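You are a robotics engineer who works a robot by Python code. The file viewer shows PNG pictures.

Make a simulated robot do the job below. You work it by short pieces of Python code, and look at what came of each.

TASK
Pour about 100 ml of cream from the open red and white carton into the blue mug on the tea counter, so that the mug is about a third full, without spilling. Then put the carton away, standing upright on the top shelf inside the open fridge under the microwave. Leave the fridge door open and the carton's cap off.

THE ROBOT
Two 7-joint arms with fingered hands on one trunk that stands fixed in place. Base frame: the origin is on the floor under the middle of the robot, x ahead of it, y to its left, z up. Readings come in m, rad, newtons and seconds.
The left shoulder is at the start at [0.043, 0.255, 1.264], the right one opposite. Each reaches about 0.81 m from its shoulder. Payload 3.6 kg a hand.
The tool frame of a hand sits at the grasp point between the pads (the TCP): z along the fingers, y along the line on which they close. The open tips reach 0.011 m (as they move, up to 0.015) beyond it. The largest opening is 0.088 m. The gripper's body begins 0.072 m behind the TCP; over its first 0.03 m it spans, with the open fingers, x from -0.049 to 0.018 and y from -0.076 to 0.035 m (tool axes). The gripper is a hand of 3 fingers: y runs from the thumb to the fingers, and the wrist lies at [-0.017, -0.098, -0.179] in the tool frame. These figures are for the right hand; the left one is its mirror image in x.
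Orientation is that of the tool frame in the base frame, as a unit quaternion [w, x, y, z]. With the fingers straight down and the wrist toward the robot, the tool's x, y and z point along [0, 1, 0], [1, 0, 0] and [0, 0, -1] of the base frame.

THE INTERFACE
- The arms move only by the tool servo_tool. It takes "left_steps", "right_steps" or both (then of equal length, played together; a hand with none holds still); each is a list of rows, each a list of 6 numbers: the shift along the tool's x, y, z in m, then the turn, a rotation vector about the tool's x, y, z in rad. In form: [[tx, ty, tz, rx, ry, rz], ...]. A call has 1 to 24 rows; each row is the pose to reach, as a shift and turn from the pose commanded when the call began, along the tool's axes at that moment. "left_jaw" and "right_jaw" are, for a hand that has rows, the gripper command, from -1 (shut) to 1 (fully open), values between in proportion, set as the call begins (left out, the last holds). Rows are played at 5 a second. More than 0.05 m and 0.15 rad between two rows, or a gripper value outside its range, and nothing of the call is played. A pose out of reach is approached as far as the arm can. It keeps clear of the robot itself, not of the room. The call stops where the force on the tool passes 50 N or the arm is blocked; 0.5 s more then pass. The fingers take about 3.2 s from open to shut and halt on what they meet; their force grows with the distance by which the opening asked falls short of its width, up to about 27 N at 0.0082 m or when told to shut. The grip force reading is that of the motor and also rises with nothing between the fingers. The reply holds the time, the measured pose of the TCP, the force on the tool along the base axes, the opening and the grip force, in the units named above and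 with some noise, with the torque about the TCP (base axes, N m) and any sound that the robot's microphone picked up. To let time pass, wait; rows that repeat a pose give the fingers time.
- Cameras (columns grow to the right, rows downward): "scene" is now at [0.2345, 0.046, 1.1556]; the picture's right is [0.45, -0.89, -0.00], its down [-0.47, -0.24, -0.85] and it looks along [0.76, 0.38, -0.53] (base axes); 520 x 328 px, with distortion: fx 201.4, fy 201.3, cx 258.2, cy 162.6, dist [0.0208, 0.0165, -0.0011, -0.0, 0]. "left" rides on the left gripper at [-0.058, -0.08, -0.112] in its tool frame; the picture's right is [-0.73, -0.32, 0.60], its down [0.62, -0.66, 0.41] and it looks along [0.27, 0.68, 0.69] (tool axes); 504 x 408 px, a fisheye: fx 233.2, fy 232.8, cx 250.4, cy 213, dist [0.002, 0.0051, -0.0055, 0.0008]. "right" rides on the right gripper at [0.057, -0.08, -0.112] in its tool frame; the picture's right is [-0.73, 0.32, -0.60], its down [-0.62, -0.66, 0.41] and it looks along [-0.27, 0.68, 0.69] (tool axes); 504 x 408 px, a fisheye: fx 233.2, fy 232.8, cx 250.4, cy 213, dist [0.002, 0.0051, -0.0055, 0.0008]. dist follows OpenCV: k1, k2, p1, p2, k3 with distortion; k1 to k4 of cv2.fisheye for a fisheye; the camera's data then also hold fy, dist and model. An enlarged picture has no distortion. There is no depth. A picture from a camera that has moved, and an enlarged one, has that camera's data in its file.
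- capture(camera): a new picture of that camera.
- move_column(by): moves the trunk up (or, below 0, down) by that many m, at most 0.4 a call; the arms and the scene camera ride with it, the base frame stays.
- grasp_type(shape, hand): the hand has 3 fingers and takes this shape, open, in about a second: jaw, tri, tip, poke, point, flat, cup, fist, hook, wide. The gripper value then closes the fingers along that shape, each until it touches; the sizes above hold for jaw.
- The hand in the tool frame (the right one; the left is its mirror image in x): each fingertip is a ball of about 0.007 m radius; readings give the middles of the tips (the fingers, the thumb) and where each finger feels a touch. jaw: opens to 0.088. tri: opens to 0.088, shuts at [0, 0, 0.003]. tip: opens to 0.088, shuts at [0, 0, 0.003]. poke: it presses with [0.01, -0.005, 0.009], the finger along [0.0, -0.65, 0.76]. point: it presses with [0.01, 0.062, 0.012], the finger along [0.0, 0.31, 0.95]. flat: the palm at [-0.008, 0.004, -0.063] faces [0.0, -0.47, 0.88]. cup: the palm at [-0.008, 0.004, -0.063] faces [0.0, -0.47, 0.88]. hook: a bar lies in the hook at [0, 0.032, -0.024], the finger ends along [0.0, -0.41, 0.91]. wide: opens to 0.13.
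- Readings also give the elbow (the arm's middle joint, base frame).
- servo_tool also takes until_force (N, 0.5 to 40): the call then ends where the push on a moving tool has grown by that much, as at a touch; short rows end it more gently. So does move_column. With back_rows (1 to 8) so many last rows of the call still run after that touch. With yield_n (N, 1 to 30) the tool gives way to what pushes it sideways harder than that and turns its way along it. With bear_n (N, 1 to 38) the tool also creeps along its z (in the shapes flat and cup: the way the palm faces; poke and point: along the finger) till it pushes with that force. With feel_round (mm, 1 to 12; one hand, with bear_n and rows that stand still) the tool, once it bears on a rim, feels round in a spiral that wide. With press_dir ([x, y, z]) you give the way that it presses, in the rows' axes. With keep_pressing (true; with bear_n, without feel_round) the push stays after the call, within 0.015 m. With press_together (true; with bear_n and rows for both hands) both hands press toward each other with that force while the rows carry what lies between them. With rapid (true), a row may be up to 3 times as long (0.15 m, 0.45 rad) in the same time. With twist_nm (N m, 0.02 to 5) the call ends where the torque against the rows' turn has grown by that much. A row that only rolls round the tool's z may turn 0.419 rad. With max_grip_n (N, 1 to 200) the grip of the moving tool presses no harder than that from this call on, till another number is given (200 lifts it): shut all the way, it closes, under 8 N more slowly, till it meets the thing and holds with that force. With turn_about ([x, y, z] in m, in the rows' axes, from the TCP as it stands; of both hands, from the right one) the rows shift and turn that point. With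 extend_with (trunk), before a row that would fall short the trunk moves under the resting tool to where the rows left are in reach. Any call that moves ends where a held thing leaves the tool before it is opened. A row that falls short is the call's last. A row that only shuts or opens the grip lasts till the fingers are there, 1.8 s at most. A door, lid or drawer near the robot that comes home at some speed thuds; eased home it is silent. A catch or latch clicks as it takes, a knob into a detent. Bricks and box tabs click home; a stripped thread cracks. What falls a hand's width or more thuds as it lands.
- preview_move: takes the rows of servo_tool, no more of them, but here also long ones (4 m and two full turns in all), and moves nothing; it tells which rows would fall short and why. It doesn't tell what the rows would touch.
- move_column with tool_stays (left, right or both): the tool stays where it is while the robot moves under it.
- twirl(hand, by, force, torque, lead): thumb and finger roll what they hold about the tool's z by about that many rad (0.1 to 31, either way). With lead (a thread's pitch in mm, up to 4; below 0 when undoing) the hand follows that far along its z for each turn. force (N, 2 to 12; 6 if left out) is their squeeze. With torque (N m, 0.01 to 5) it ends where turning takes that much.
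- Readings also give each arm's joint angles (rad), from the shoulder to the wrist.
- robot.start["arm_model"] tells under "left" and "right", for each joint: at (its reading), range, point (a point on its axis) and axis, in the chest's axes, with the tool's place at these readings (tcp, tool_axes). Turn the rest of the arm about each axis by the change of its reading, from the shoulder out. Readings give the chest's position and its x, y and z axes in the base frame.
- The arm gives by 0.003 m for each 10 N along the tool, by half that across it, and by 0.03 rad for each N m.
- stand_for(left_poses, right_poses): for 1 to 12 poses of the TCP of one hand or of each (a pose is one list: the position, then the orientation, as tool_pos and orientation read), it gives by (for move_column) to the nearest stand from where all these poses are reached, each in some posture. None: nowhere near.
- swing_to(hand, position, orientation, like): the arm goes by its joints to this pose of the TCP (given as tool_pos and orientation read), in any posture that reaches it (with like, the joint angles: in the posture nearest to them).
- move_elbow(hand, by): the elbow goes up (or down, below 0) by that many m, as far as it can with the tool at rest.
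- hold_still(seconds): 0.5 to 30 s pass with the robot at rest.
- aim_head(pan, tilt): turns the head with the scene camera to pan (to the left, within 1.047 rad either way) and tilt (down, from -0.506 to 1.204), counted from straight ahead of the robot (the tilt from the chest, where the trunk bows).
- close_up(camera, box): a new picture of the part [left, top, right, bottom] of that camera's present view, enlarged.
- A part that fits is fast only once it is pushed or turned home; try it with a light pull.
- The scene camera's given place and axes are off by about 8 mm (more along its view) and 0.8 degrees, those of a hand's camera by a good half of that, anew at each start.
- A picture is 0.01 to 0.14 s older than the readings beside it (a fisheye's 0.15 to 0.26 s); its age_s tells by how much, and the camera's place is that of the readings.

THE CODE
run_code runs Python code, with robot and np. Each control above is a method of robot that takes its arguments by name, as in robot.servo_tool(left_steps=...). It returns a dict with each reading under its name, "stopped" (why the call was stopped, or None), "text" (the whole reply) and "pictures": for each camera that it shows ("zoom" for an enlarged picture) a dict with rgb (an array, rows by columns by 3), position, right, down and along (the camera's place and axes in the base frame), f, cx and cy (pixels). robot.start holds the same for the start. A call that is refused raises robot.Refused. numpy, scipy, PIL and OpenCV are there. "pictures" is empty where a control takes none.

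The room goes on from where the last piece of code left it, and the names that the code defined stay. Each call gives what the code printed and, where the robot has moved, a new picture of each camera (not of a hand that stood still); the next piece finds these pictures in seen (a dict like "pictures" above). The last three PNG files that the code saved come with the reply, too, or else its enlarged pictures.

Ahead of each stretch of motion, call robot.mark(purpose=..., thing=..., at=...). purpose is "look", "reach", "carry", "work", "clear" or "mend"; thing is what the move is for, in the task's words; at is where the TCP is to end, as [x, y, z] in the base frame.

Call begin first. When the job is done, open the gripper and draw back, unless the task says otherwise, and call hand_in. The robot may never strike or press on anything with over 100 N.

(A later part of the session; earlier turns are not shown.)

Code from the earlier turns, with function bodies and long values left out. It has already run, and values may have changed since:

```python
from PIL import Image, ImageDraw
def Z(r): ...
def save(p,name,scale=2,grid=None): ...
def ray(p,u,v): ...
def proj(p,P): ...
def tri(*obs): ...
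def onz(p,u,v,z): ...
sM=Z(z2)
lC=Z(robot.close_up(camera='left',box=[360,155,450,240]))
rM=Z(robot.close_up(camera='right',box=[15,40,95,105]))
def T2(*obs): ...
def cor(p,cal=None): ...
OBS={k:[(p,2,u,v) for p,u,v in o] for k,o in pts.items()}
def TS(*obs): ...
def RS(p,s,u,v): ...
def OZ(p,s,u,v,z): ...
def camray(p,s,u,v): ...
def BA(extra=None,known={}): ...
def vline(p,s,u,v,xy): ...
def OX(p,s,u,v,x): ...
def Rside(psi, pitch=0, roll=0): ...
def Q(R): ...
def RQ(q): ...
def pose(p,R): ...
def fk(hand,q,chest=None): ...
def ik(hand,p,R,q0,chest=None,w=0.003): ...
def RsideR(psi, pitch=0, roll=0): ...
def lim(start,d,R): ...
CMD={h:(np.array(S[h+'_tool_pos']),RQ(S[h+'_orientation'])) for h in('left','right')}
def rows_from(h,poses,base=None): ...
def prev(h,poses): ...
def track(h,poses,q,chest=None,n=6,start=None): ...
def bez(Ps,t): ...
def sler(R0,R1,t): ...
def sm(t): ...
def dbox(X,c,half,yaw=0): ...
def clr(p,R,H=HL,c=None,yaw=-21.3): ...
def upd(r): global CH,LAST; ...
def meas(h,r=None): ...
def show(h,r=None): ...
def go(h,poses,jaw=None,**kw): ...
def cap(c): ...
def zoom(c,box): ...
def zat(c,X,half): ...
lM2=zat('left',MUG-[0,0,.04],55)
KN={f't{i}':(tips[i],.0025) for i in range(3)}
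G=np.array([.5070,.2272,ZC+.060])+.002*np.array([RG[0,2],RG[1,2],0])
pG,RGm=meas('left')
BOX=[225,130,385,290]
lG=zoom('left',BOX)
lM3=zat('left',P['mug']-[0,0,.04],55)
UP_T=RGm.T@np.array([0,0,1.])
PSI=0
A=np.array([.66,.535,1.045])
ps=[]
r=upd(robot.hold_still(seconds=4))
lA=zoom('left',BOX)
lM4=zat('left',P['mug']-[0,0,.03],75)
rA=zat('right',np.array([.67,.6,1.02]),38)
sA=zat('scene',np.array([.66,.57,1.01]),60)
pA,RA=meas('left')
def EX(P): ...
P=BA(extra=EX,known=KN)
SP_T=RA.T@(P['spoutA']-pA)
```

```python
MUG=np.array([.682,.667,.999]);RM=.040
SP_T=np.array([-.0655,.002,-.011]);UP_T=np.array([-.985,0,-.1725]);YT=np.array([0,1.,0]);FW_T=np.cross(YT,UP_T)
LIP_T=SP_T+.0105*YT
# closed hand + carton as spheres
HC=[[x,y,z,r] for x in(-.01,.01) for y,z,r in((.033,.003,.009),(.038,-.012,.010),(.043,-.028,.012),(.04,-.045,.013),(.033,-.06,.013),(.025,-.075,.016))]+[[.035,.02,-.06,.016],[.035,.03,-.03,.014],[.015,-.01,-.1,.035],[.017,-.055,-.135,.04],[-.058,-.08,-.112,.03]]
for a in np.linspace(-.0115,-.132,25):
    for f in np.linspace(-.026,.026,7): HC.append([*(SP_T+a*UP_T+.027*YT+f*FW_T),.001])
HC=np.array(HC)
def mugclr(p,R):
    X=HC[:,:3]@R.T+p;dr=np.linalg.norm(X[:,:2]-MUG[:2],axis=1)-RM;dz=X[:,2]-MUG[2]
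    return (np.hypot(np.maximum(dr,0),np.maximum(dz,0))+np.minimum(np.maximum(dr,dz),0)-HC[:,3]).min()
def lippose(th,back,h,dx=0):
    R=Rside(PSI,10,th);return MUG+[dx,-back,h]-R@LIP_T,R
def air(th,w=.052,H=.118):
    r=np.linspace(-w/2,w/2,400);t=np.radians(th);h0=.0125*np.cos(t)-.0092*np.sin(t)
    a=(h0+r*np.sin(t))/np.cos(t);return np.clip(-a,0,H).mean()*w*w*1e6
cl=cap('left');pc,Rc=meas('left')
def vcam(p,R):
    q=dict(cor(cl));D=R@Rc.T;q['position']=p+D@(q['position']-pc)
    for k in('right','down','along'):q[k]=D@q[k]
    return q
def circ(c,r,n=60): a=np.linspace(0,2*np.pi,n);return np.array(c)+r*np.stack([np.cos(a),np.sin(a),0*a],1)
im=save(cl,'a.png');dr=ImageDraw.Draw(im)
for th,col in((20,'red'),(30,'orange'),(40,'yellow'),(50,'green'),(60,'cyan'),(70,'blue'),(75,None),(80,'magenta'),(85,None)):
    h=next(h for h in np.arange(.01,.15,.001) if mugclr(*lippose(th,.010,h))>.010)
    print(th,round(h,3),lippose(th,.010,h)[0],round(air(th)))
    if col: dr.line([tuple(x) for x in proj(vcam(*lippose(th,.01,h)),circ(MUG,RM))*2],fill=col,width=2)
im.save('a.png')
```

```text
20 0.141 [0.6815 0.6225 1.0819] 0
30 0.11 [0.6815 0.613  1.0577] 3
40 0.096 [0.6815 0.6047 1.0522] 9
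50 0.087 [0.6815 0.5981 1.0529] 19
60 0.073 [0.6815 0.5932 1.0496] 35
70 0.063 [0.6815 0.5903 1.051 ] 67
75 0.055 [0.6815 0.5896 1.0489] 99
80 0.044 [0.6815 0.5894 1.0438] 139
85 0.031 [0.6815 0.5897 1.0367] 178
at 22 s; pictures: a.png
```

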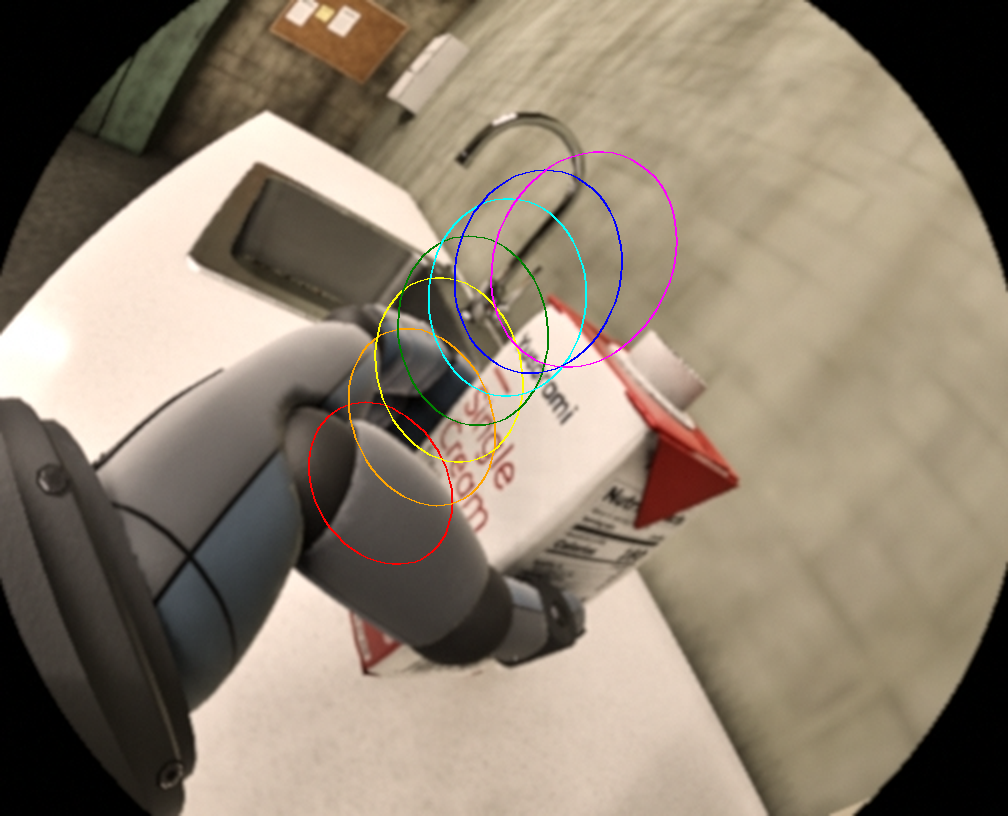

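```python
pE,RE=lippose(40,.016,.106)
ps=[]
for t in np.linspace(0,1,16)[1:]:
    s=.6*sm(t)+.4*t
    p=bez([A,[.672,.565,1.072],[pE[0],pE[1]-.002,1.078],pE],s);R=Rside(PSI,10,40*(.5*sm(t)+.5*t**1.3));ps.append((p,R))
print([round(mugclr(*x),3) for x in ps]);tx=prev('left',ps+[lippose(60,.016,.075),lippose(82,.012,.045)]);print(tx)
assert min(mugclr(*x) for x in ps)>.017 and 'every row' in tx
robot.mark(purpose='work',thing='cream from the carton into the blue mug',at=[float(x) for x in lippose(77,.012,.055)[0]])
r=go('left',ps)
l40=zoom('left',[160,100,290,230]);s40=zat('scene',MUG+[0,-.02,.02],60);r40=zat('right',MUG+[0,-.02,.03],30)
def over(p,name,s=2,extra=()):
    im=save(p,name,s);dr=ImageDraw.Draw(im)
    for c,rr,col in[(MUG,RM,'yellow')]+list(extra):
        for x,y in (proj(cor(p),circ(c,rr))+.5)*s-.5: dr.ellipse([x-1.5,y-1.5,x+1.5,y+1.5],fill=col)
    im.save(name)
over(l40,'a.png');over(s40,'b.png');over(r40,'c.png')
```

```text
[np.float64(0.06), np.float64(0.057), np.float64(0.053), np.float64(0.05), np.float64(0.047), np.float64(0.043), np.float64(0.04), np.float64(0.038), np.float64(0.035), np.float64(0.032), np.float64(0.03), np.float64(0.028), np.float64(0.026), np.float64(0.023), np.float64(0.021)]
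every row is in reach
left fingertips at the last pose, as now bent (base frame): [[0.684, 0.601, 1.018], [0.681, 0.582, 1.015], [0.681, 0.583, 1.082]]
t 25.3 stop None pos [0.6798 0.5999 1.0639] err [-0.0017  0.0012  0.0017] [-0.04 -0.05  0.03] F [-0.9, 0.6, -2.6] T [0.04, 0.04, 0.02] gap 0.0502 12.0 q [0.763, 0.677, -0.099, 1.072, 0.339, -0.777, 2.375] elb [0.2229, 0.4477, 1.0992] chest [0.0276, 0.0028, 1.2638]
at 25 s; pictures: scene, left, a.png, b.png, c.png
```

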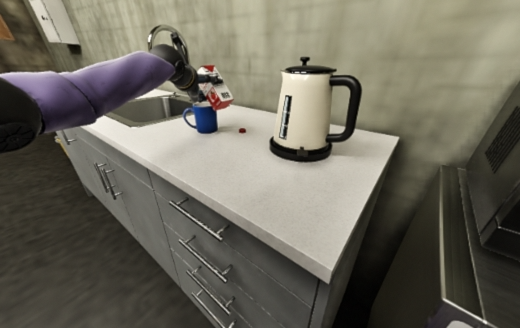

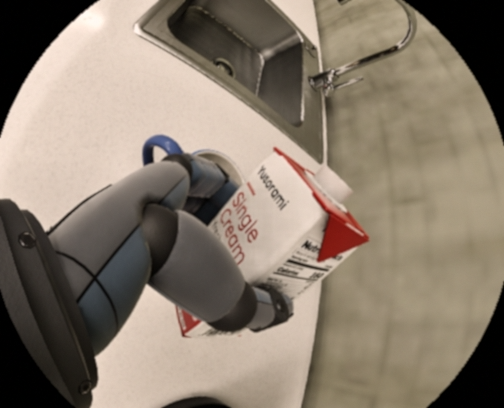

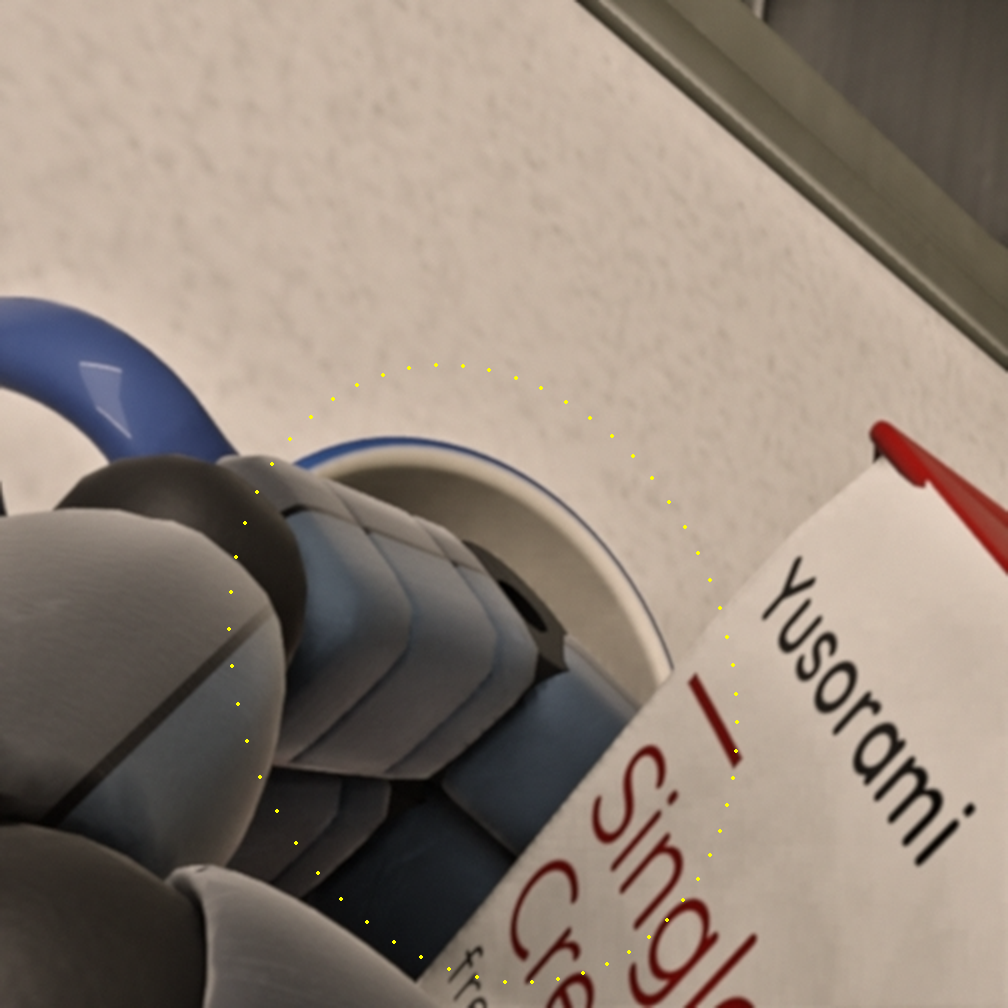

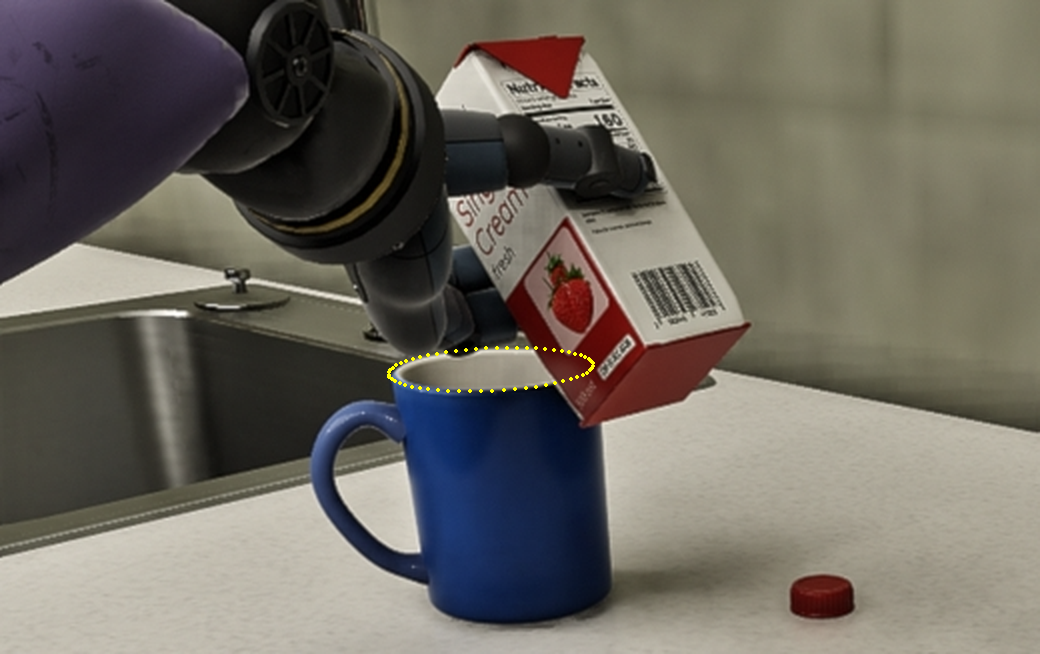

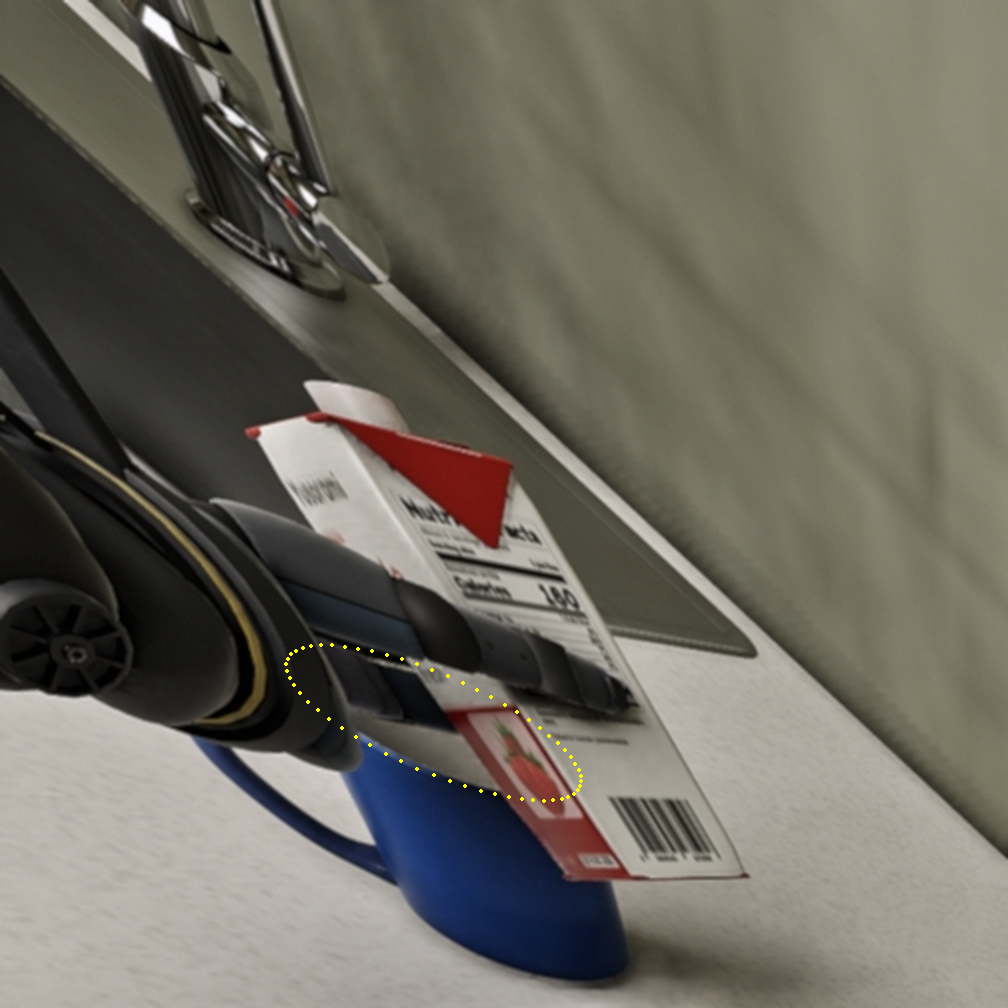

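```python
rim=[(298,464),(340,445),(400,437),(460,449),(520,476),(575,517),(620,566),(655,624),(673,668)]
for i,(u,v) in enumerate(rim):
    OBS[f'r{i}']=[(l40,2,u,v)];KN[f'r{i}']=(OZ(l40,2,u,v,1.003),1.)
p40,R40=meas('left')
OBS.update({'topFRB':[(s40,2,472,44),(r40,2,320,414)],'topBRB':[(s40,2,584,37),(r40,2,513,464)],'botFRB':[(s40,2,644,346),(r40,2,621,876)],'botBRB':[(s40,2,750,324),(r40,2,748,875)],'botFLB':[(s40,2,582,427),(r40,2,564,881)],'topFLB':[(l40,2,882,425),(r40,2,247,432)]})
def EX2(P):
    r=EX(P);rm=.0402*np.linalg.norm(P['mug']-lM2['position'])/np.linalg.norm(np.array([.6837,.6695,.9977])-lM2['position'])
    for i in range(len(rim)): r+=[(P[f'r{i}'][2]-P['mug'][2])/.001,(np.linalg.norm((P[f'r{i}']-P['mug'])[:2])-rm)/.0005]
    for k in('topFR','topBR','botFR','botBR','botFL','topFL'): r+=list((R40.T@(P[k+'B']-p40)-RGm.T@(P[k]-pG))/.002)
    return r
P=BA(extra=EX2,known=KN)
print(RA.T@(P['spoutA']-pA),RGm.T@(P['spout']-pG))
```

```text
scene [0.6281 0.9278 0.0078] [-0.0015 -0.0025  0.0149]
left [-0.3832  0.6932  0.0578] [-0.0079 -0.0019  0.002 ]
right [-0.0918 -0.2375  0.1769] [-0.0026  0.002  -0.0022]
topFL [0.4929 0.2618 1.0294] [0.0005, 0.0003, 0.0002, 0.001, 0.0003, 0.0002]
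topFR [0.474  0.2129 1.0292] [0.0001, 0.0003, 0.0002, 0.0002, 0.0001, 0.0004]
topBR [0.522  0.1937 1.0298] [0.0003, 0.0003, 0.0003, 0.0012, 0.0003, 0.0002]
topBL [0.5417 0.2424 1.0293] [0.0, 0.0]
botFL [0.493  0.2612 0.9095] [0.0003, 0.0006, 0.0003, 0.0004]
botFR [0.4741 0.2129 0.9101] [0.0003, 0.0011, 0.0004, 0.0005]
botBR [0.5217 0.1942 0.91  ] [0.0, 0.0]
spout [0.508  0.2278 1.0411] [0.0004, 0.0005, 0.0003, 0.0007, 0.0002, 0.0002]
fTL [ 0.5328 -0.025   0.8473] [0.0012, 0.0008, 0.0009, 0.001]
fseam [ 0.5317 -0.0612  0.848 ] [0.0009, 0.0008, 0.0008, 0.0005]
cc [0.4267 0.1026 0.9085] [0.0005, 0.0002, 0.0026, 0.0021]
lsR [ 0.6309 -0.5106  0.2399] [0.0043, 0.0043]
chR [ 0.6065 -0.3893  0.2153] [0.006, 0.0084, 0.0026]
chL [ 0.6036 -0.1942  0.2153] [0.0004, 0.0004]
flR [ 0.5285 -0.5194  0.0898] [0.0037, 0.0051, 0.0016]
flL [ 0.5232 -0.0416  0.0922] [0.0, 0.0]
cap [0.7483 0.5506 0.9178] [0.0014, 0.0008, 0.0016, 0.0045, 0.0007, 0.0005, 0.0013, 0.0011]
mug [0.6742 0.6542 1.0038] [0.0019, 0.001, 0.0031, 0.0022]
red [0.9645 1.0995 0.9584] [0.002, 0.0013, 0.0071, 0.0044, 0.0023]
sinkc [1.0191 0.8868 0.9088] [0.0016, 0.0011, 0.0063, 0.0042, 0.0024]
kwTL [0.6868 0.344  1.0682] [0.001, 0.0003, 0.0004, 0.0011]
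kwTR [0.6818 0.322  1.0684] [0.0005, 0.0008, 0.0005, 0.0008]
kknob [0.746  0.3323 1.1463] [0.0002, 0.0005, 0.0004]
kspout [0.7416 0.3969 1.1205] [0.0011, 0.0011, 0.0014]
ksw [0.6444 0.2464 0.9462] [0.0004, 0.0004]
kwBL [0.675  0.349  0.9582] [0.0004, 0.0004]
cback [1.0451 0.1013 0.9086] [0.0056, 0.0005, 0.0055]
kwBR [0.6676 0.3233 0.9606] [0.0008, 0.0001, 0.0009]
t0 [0.4722 0.2914 1.0115] 
t1 [0.4692 0.2925 0.9922] 
t2 [0.4325 0.1966 1.0024] 
spoutA [0.6574 0.5357 1.1157] [0.0007, 0.0005, 0.0005]
topFRA [0.6316 0.5099 1.103 ] [0.0013, 0.0004, 0.0009]
topBRA [0.6827 0.5084 1.1042] [0.0006, 0.0004, 0.0004]
topFLA [0.631  0.5626 1.1037] [0.0008, 0.0008]
botFRA [0.6317 0.5101 0.983 ] [0.0011, 0.0011]
botBRA [0.6827 0.5097 0.9835] [0.0005, 0.0005]
r0 [0.6447 0.679  1.0038] 
r1 [0.6492 0.6839 1.0038] 
r2 [0.6565 0.6889 1.0039] 
r3 [0.6651 0.6919 1.0036] 
r4 [0.6746 0.693  1.0036] 
r5 [0.6843 0.6917 1.0036] 
r6 [0.6929 0.6883 1.0039] 
r7 [0.7006 0.6829 1.004 ] 
r8 [0.7051 0.678  1.0041] 
topFRB [0.6525 0.6175 1.1228] [0.0009, 0.0009]
topBRB [0.7039 0.618  1.1236] [0.0004, 0.0004]
botFRB [0.6514 0.5408 1.0315] [0.0014, 0.0014]
botBRB [0.7035 0.5406 1.0316] [0.0004, 0.0004]
botFLB [0.653  0.5796 0.9974] [0.001, 0.001]
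topFLB [0.652  0.6586 1.09  ] [0.0011, 0.0011]
cost 101.24546884320661
[-0.0675  0.0014 -0.013 ] [-0.0662  0.0017 -0.0128]
at 25 s; pictures: none, as the robot has not moved
```

```python
MUG=P['mug'].copy();RM=.039;ZC=.910
SP_T=np.array([-.067,.0015,-.013]);LIP_T=SP_T+.0105*YT
print('now',mugclr(*meas('left')),meas('left')[0]+meas('left')[1]@LIP_T-MUG)
def back(th): return float(np.interp(th,[40,60,80],[.014,.014,.013]))
ths=np.arange(30,96,2.);hs=np.array([next(h for h in np.arange(.01,.15,.0005) if mugclr(*lippose(t,back(t),h))>.010) for t in ths])
hfit=np.polyfit(ths[ths<86],hs[ths<86],2)
def ppose(th): return lippose(th,back(th),max(.034,np.polyval(hfit,th)),.001)
print([(t,round(np.polyval(hfit,t),3),round(mugclr(*ppose(t)),3)) for t in(40,50,60,70,75,80,85)])
off=CMD['left'][0]-ppose(40)[0];print(off)
ps=[]
for i,th in enumerate(np.interp(np.arange(1,25),[0,8,16,24],[40,48,55,60])):
    p,R=ppose(th);ps.append((p+off*(1-sm((i+1)/6)),R))
r=go('left',ps)
def views(tag=None):
    global lP,sP,rP
    lP=zat('left',MUG+[0,0,.0],75);sP=zat('scene',MUG+[0,-.02,.02],60);rP=zat('right',MUG+[0,-.02,.03],30)
    over(lP,'a.png');save(sP,'b.png');save(rP,'c.png')
views()
```

```text
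now 0.01274096596581637 [ 0.0044 -0.0012  0.1046]
[(40, np.float64(0.096), np.float64(0.01)), (50, np.float64(0.085), np.float64(0.011)), (60, np.float64(0.071), np.float64(0.009)), (70, np.float64(0.054), np.float64(0.008)), (75, np.float64(0.044), np.float64(0.011)), (80, np.float64(0.034), np.float64(0.011)), (85, np.float64(0.023), np.float64(0.014))]
[0.0051 0.0116 0.0066]
t 30.5 stop None pos [0.6753 0.5764 1.0519] err [-0.0011  0.0013  0.0011] [0.15 0.11 0.17] F [-0.6, -0.6, -2.5] T [0.02, -0.02, -0.01] gap 0.0498 11.8 q [0.752, 0.654, -0.023, 1.096, 0.574, -0.911, 2.426] elb [0.2246, 0.4451, 1.0906] chest [0.0275, 0.0027, 1.264]
at 31 s; pictures: scene, left, a.png, b.png, c.png
```

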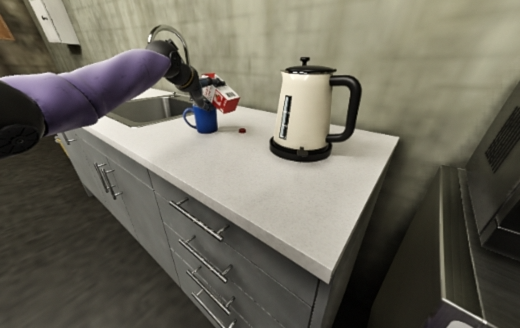

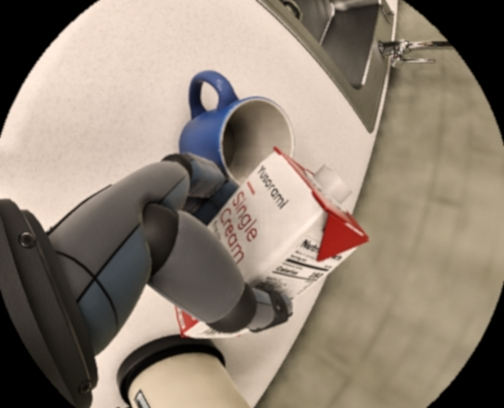

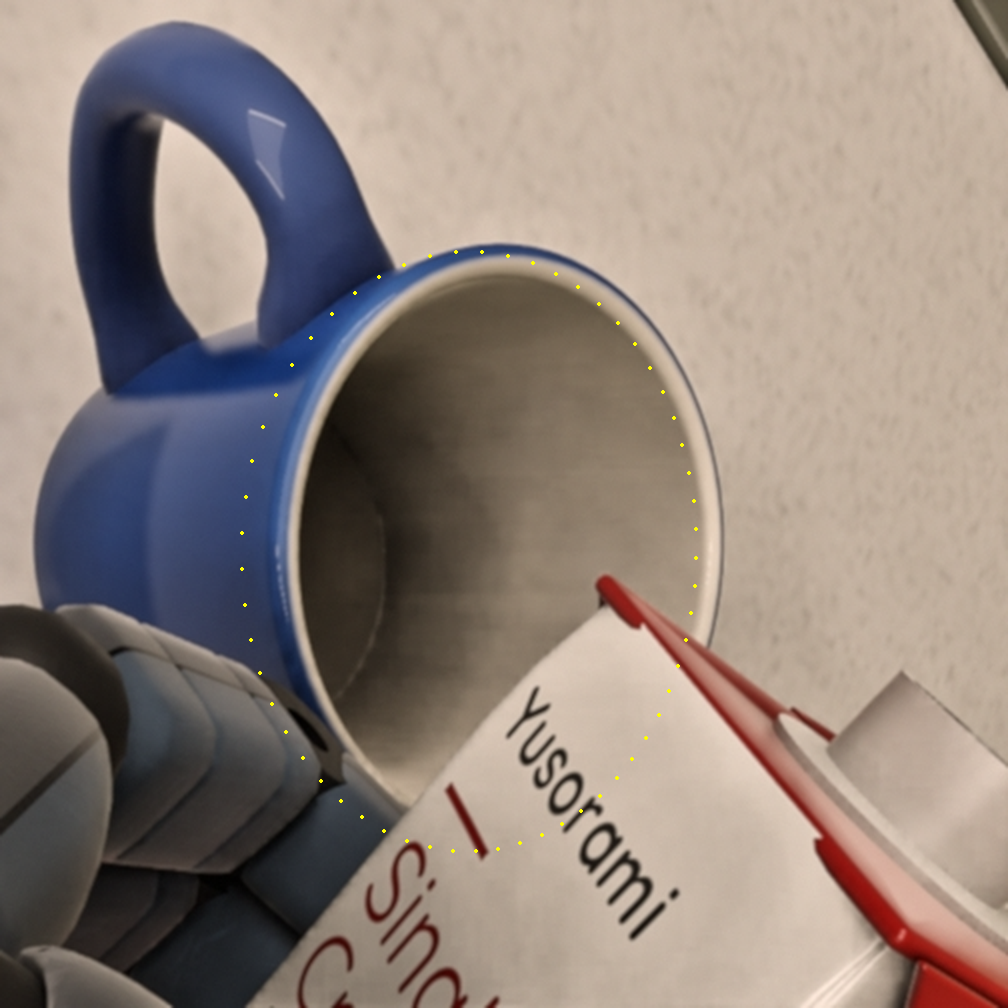

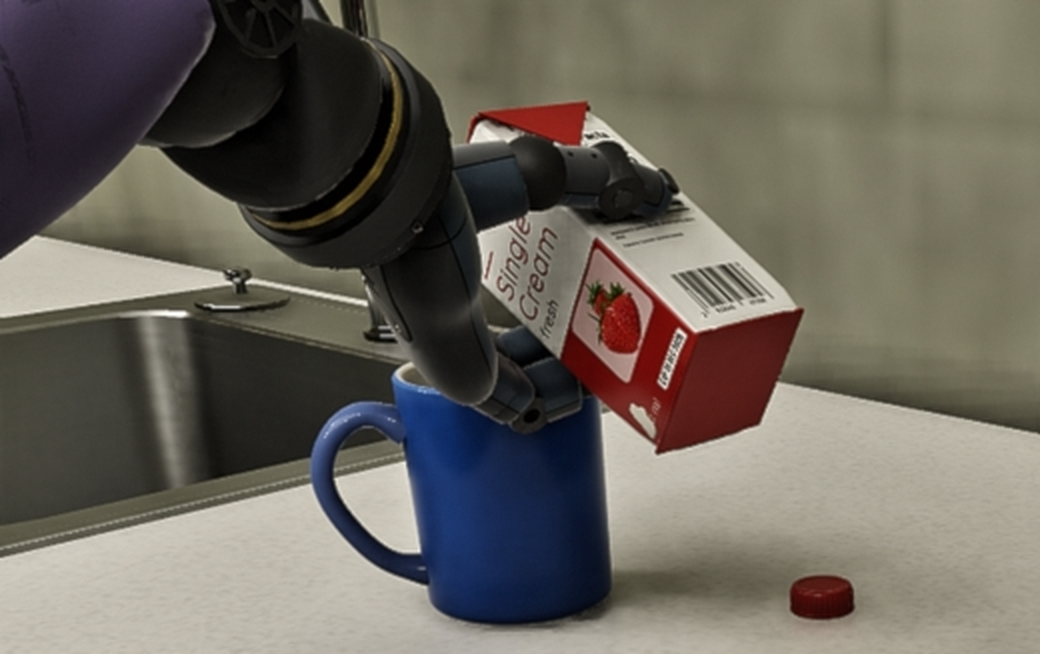

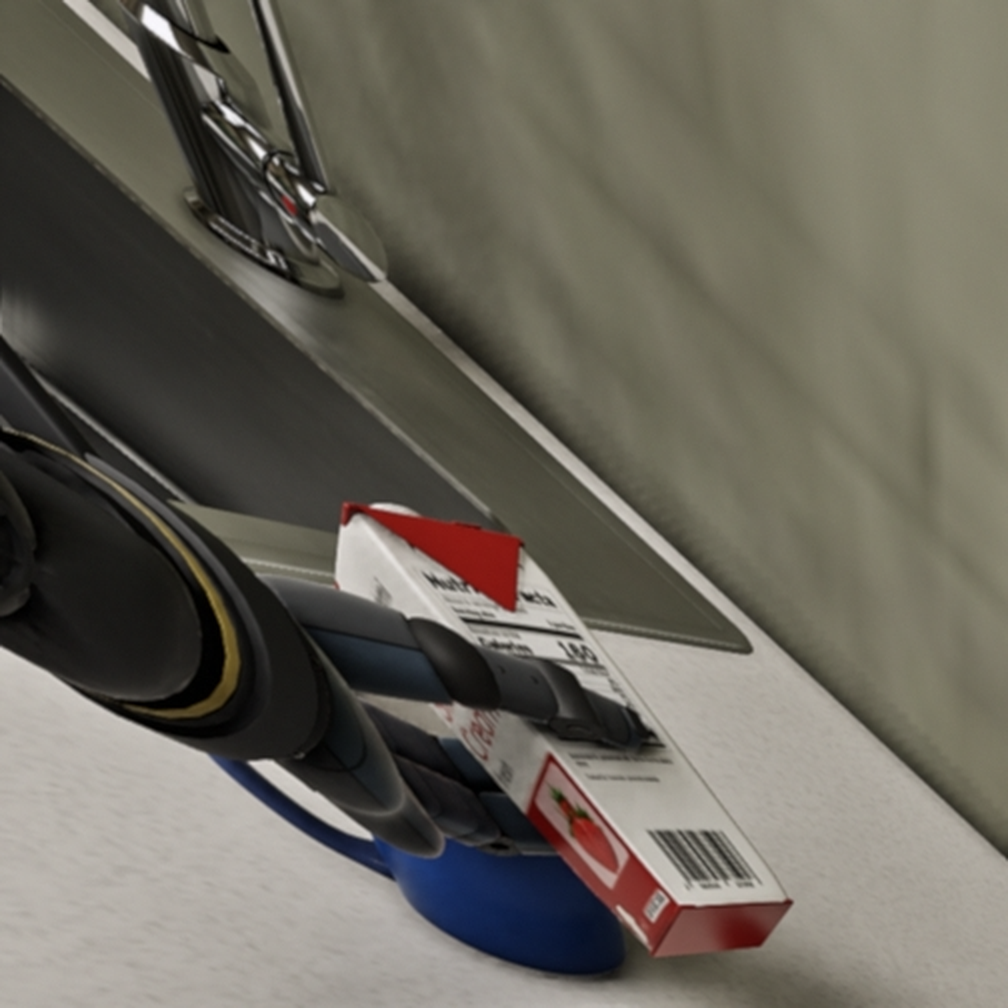

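```python
l60=lP
band=[(293,560),(303,465),(340,375),(400,305),(460,270),(520,264),(580,282),(640,332),(685,410),(710,500),(712,590),(310,680),(345,755)]
inner=[(500,274),(440,290),(380,340),(330,410),(302,500),(300,580),(315,670),(350,750),(600,308),(660,378),(693,460),(704,550)]
def fitc(X):
    A_=np.c_[2*X[:,:2],np.ones(len(X))];s=np.linalg.lstsq(A_,(X[:,:2]**2).sum(1),rcond=None)[0];r=np.sqrt(s[2]+s[0]**2+s[1]**2);return s[:2],r,np.std(np.linalg.norm(X[:,:2]-s[:2],axis=1))
for z in(1.0,1.004,1.008):
    print(z,fitc(np.array([OZ(l60,2,u,v,z) for u,v in band])),fitc(np.array([OZ(l60,2,u,v,z-.001) for u,v in inner])),fitc(np.array([OZ(l40,2,u,v,z-.001) for u,v in rim])))
c,_,_=fitc(np.array([OZ(l60,2,u,v,1.004) for u,v in band]))
uv=(proj(cor(l60),[*c,1.004])[0]+.5)*2-.5
print(TS(*OBS['mug'],(l60,2,*uv)))
def wallz(p,s,u,v,c,r):
    o,d=RS(p,s,u,v);a=d[:2]@d[:2];b=(o[:2]-c)@d[:2];cc=(o[:2]-c)@(o[:2]-c)-r*r;t=(-b+np.sqrt(b*b-a*cc))/a;return (o+t*d)[2]
for rr in(.032,.034,.035): print(rr,[round(wallz(l60,2,u,v,c,rr),4) for u,v in((345,440),(378,505),(386,570),(376,635),(345,690))])
```

```text
1.0 (array([0.6815, 0.6582]), np.float64(0.03863828826026051), np.float64(0.0003615714350452675)) (array([0.6817, 0.6584]), np.float64(0.03736532746705556), np.float64(0.0003913218767192237)) (array([0.6775, 0.6554]), np.float64(0.04060548970584623), np.float64(0.00016015634705030492))
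1.004 (array([0.6786, 0.6567]), np.float64(0.03761982352858357), np.float64(0.00035204079144922796)) (array([0.6788, 0.6569]), np.float64(0.03638686446056672), np.float64(0.00038107456976512095)) (array([0.6751, 0.6538]), np.float64(0.03963136913849186), np.float64(0.0001563142165211147))
1.008 (array([0.6757, 0.6552]), np.float64(0.036601358796928045), np.float64(0.0003425101478531886)) (array([0.6759, 0.6554]), np.float64(0.035408401454081626), np.float64(0.0003708272628110009)) (array([0.6726, 0.6523]), np.float64(0.03865724857114587), np.float64(0.000152472085991912))
(array([0.6762, 0.6587, 1.0027]), [0.001, 0.0016, 0.0043, 0.0013, 0.0034])
0.032 [np.float64(0.9214), np.float64(0.9208), np.float64(0.9201), np.float64(0.9206), np.float64(0.921)]
0.034 [np.float64(0.9175), np.float64(0.9176), np.float64(0.9171), np.float64(0.9174), np.float64(0.917)]
0.035 [np.float64(0.9155), np.float64(0.916), np.float64(0.9156), np.float64(0.9158), np.float64(0.915)]
at 31 s; pictures: none, as the robot has not moved
```

```python
MUG=np.array([.678,.656,1.004]);TH=60
def tilt(th1,n):
    global TH
    off=CMD['left'][0]-ppose(TH)[0];ps=[]
    for i,th in enumerate(np.linspace(TH,th1,n+1)[1:]):
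        p,R=ppose(th);ps.append((p+off*(1-sm((i+1)/min(n,8))),R))
    TH=th1;return go('left',ps)
def ppose(th): return lippose(th,back(th),max(.037,np.polyval(hfit,th)+.003),.001)
r=tilt(70,24);print([l for l in r['text'].split('\n') if 'sound' in l or 'touch' in l])
views()
```

```text
t 36.2 stop None pos [0.6781 0.5741 1.0509] err [-0.0021 -0.0002  0.0021] [-0.04  0.24  0.2 ] F [0.2, -0.1, -3.2] T [0.03, -0.01, 0.03] gap 0.0499 12.6 q [0.803, 0.641, 0.024, 1.012, 0.698, -0.963, 2.4] elb [0.2343, 0.4396, 1.0998] chest [0.0276, 0.0027, 1.264]
['left_touch: [[-0.0101, 0.0292, 0.0036], [0.01, 0.0292, 0.0048], [-0.0003, -0.0258, 0.0017]]']
at 37 s; pictures: scene, left, a.png, b.png, c.png
```

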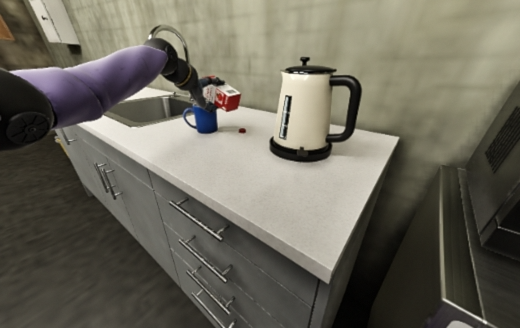

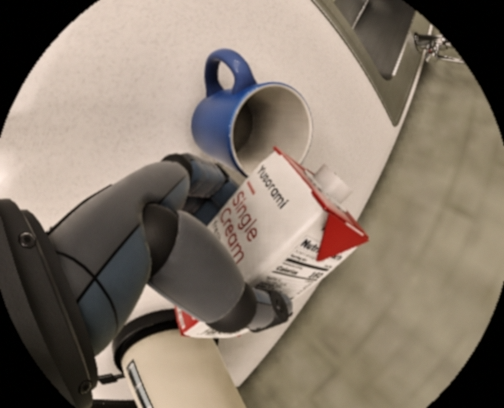

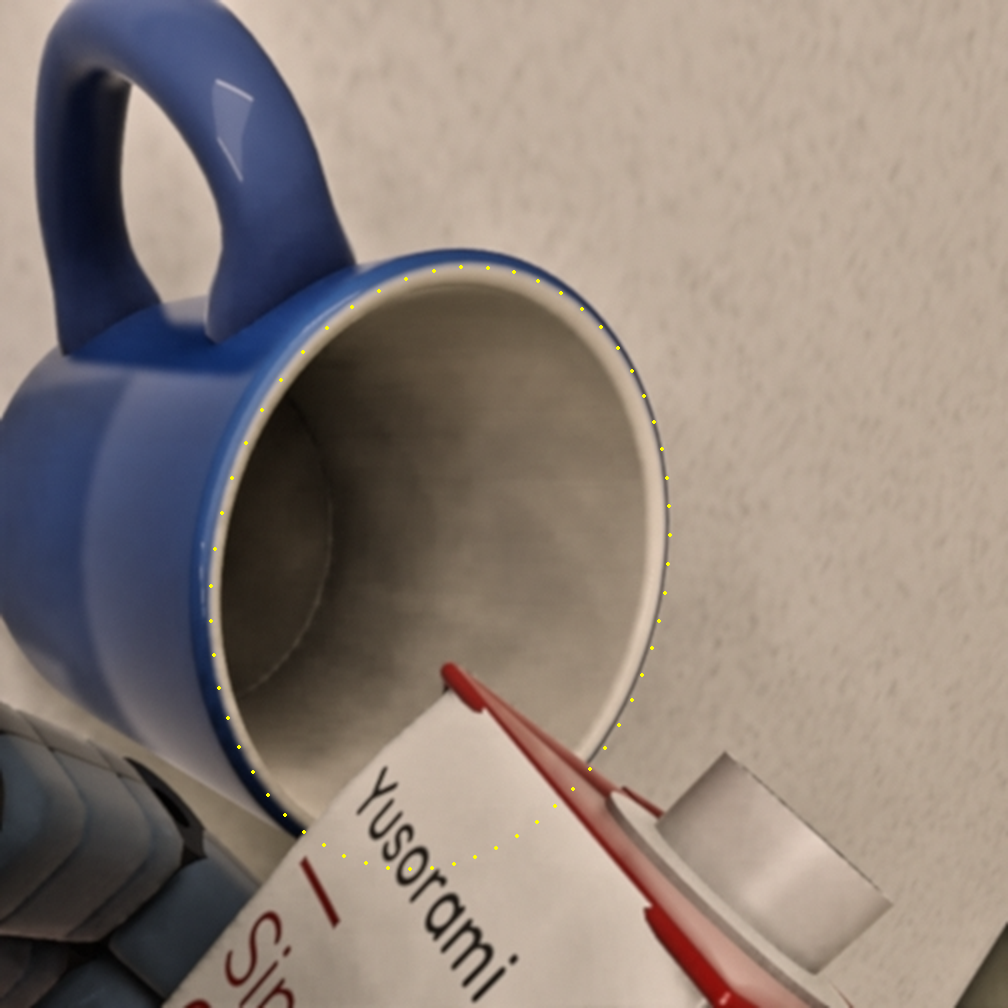

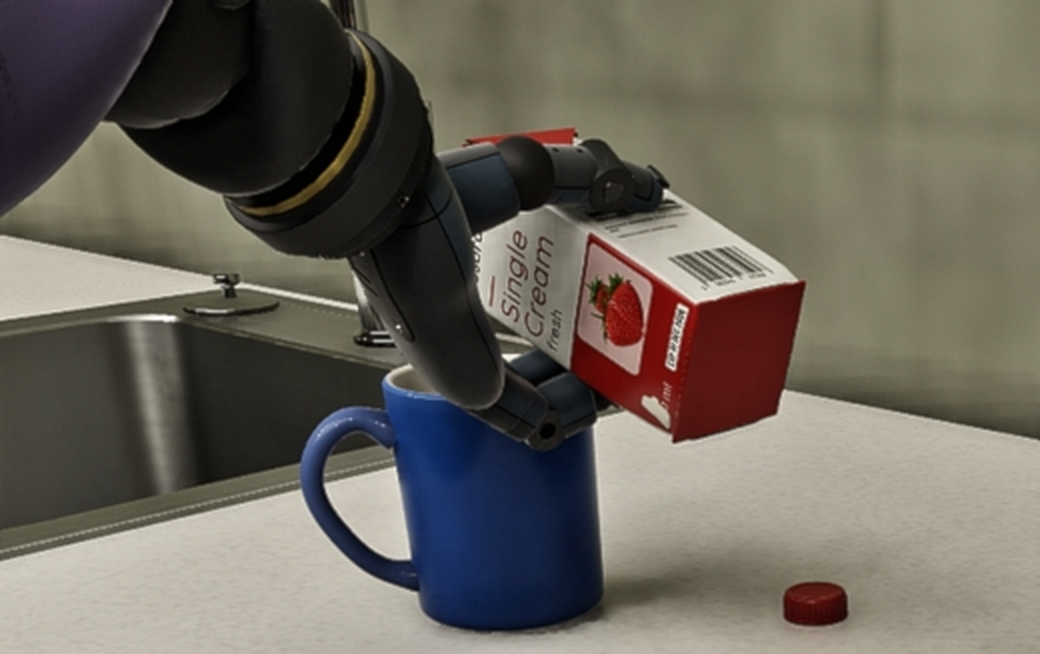

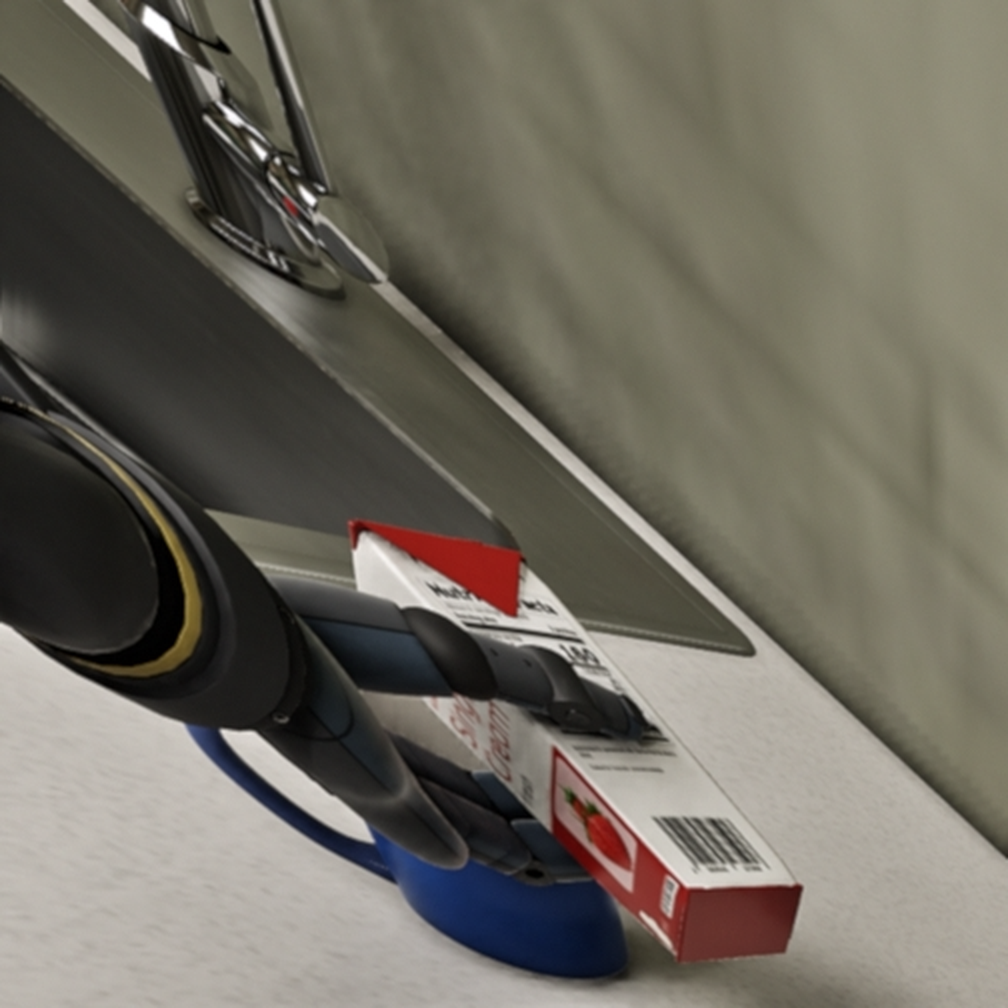

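```python
l70=lP
r=tilt(76,20);print([l for l in r['text'].split('\n') if 'sound' in l or 'touch' in l])
views()
```

```text
t 41.1 stop None pos [0.6787 0.5737 1.0477] err [-0.0015  0.      0.0032] [ 0.   -0.13 -0.02] F [0.2, 0.2, -4.3] T [0.01, 0.02, -0.01] gap 0.0499 12.0 q [0.82, 0.632, 0.061, 0.962, 0.773, -0.983, 2.381] elb [0.235, 0.4394, 1.1023] chest [0.0276, 0.0027, 1.264]
['left_touch: [[-0.0098, 0.0293, 0.0039], [0.0103, 0.0296, 0.0035], [-0.0001, -0.0257, 0.0016]]']
at 44 s; pictures: scene, left, a.png, b.png, c.png
```

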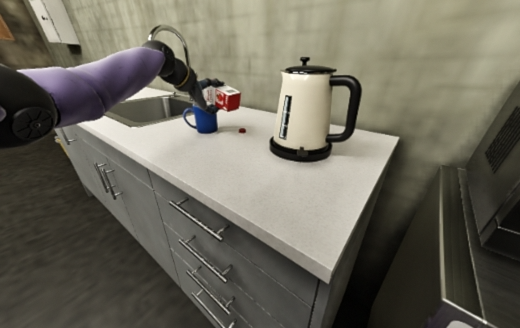

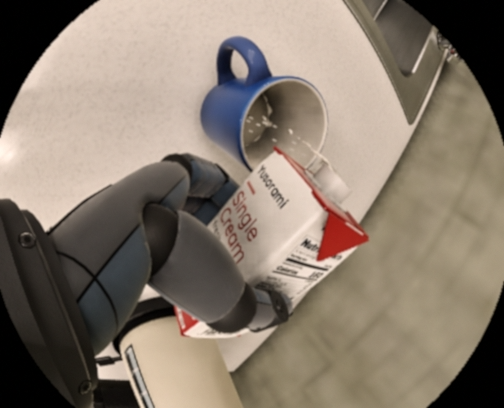

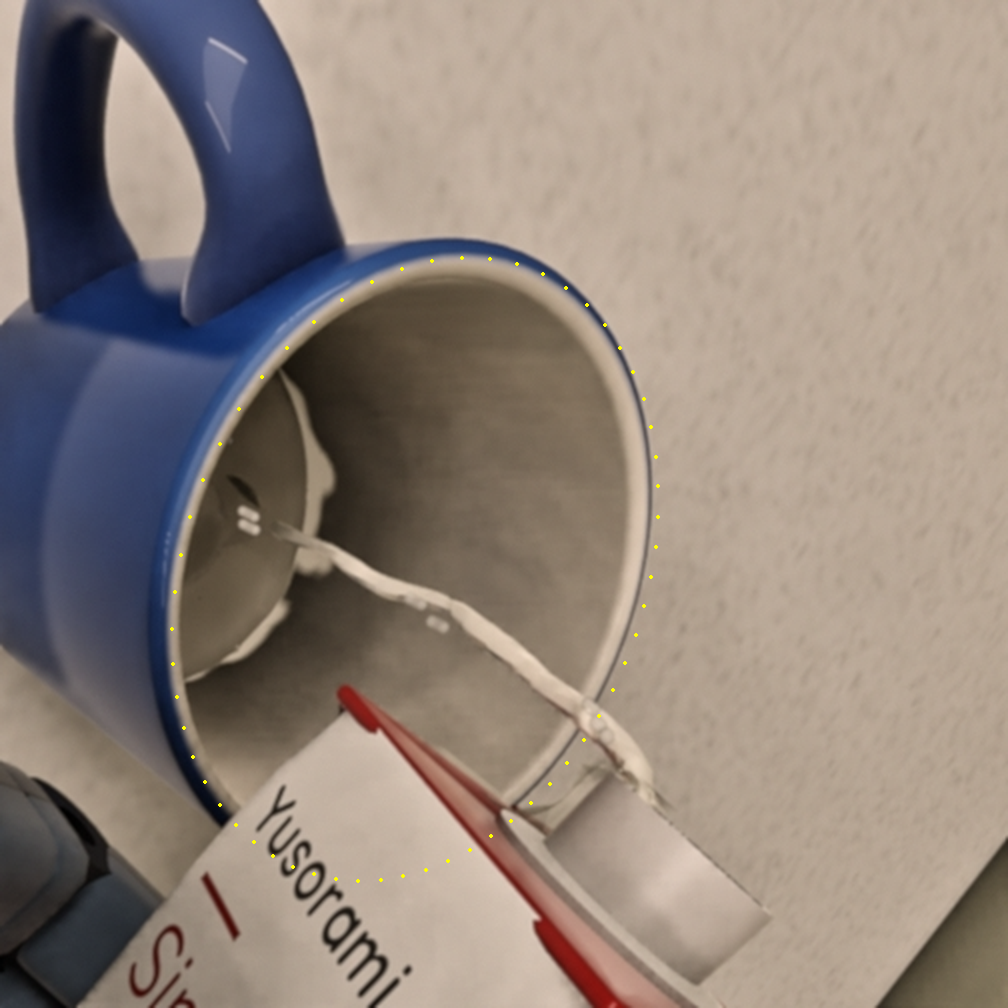

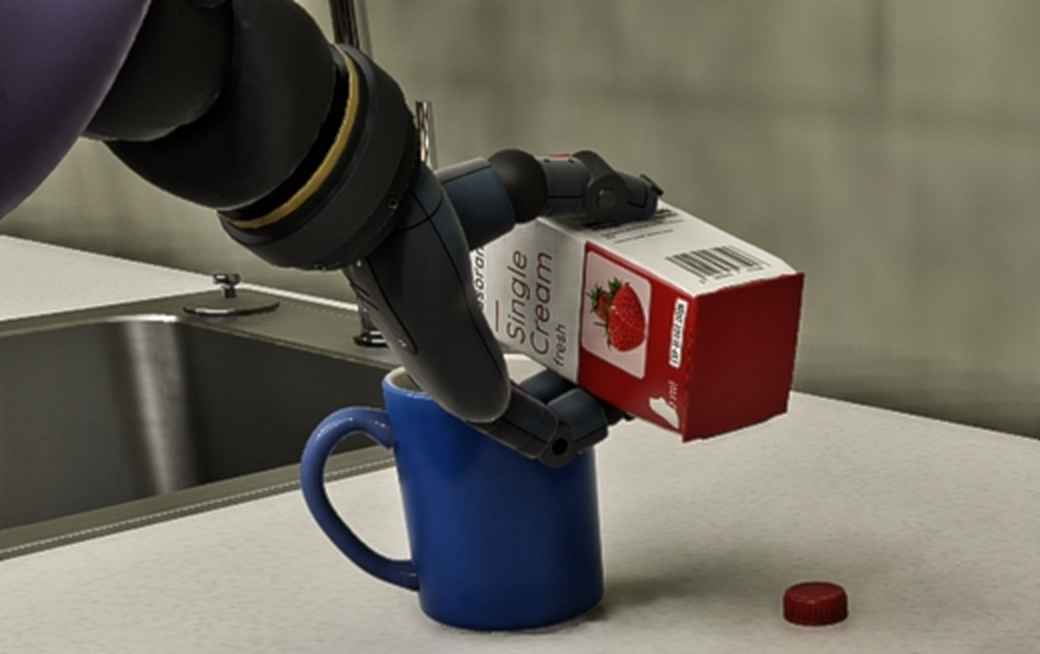

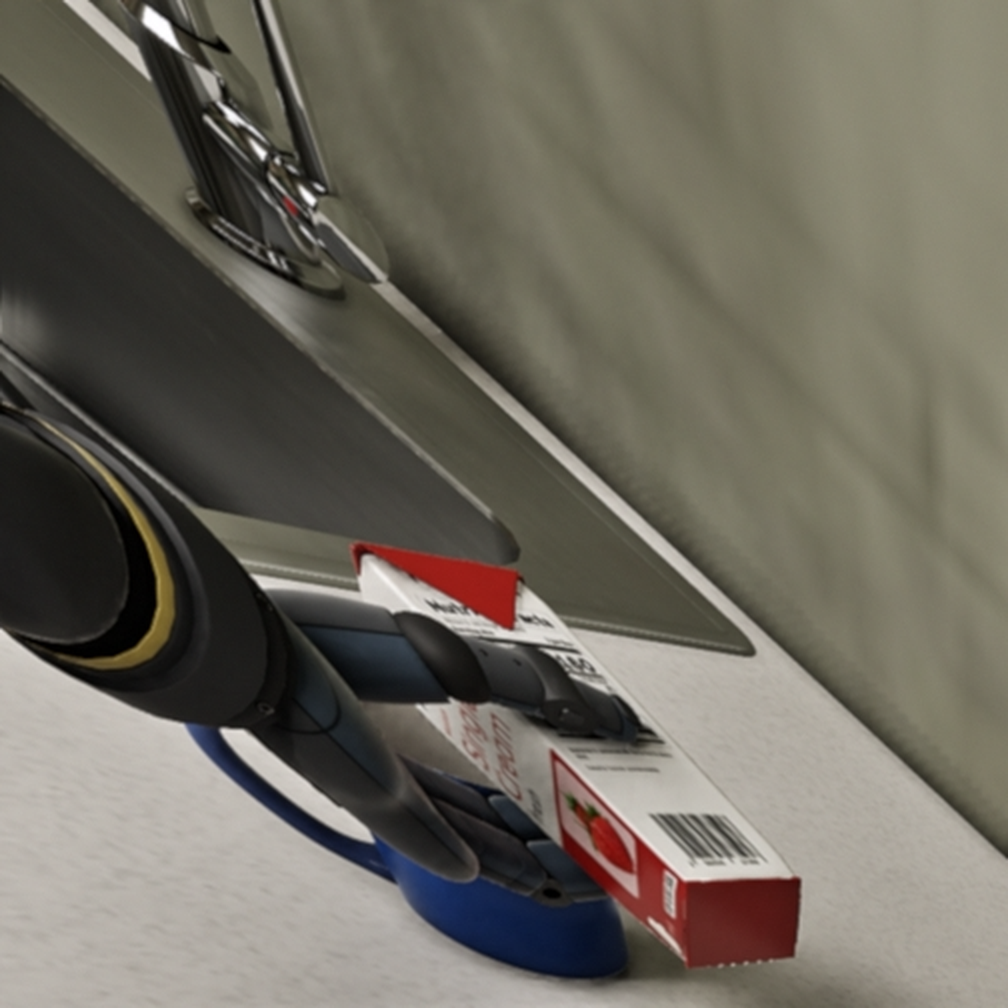

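```python
l76=lP
print(OZ(l76,2,270,527,.921)-MUG)
def ppose(th): return lippose(th,float(np.interp(th,[60,76,82],[.014,.011,.008])),float(np.interp(th,[40,60,70,76,82,88,100],[.099,.074,.057,.047,.040,.034,.032])),0.)
print([(t,round(mugclr(*ppose(t)),4)) for t in(76,79,82,85,88,92,96)])
assert min(mugclr(*ppose(t)) for t in(76,79,82))>.007
r=tilt(82,14)
lQ=cap('left')
lP=zoom('left',[215,45,375,205]);over(lP,'a.png',extra=[([*MUG[:2],.946],.0343,'cyan')]);save(lQ,'b.png')
```

```text
[ 0.0214  0.0099 -0.083 ]
[(76, np.float64(0.01)), (79, np.float64(0.0105)), (82, np.float64(0.0109)), (85, np.float64(0.0126)), (88, np.float64(0.0143)), (92, np.float64(0.0158)), (96, np.float64(0.0161))]
t 50.5 stop None pos [0.6775 0.5783 1.0484] err [-0.0017 -0.0005  0.002 ] [ 0.29 -0.03 -0.02] F [-0.1, -0.6, -2.8] T [0.02, 0.02, 0.02] gap 0.0499 11.9 q [0.853, 0.634, 0.094, 0.902, 0.84, -1.021, 2.36] elb [0.2428, 0.4416, 1.1086] chest [0.0275, 0.0027, 1.264]
at 52 s; pictures: scene, left, a.png, b.png
```

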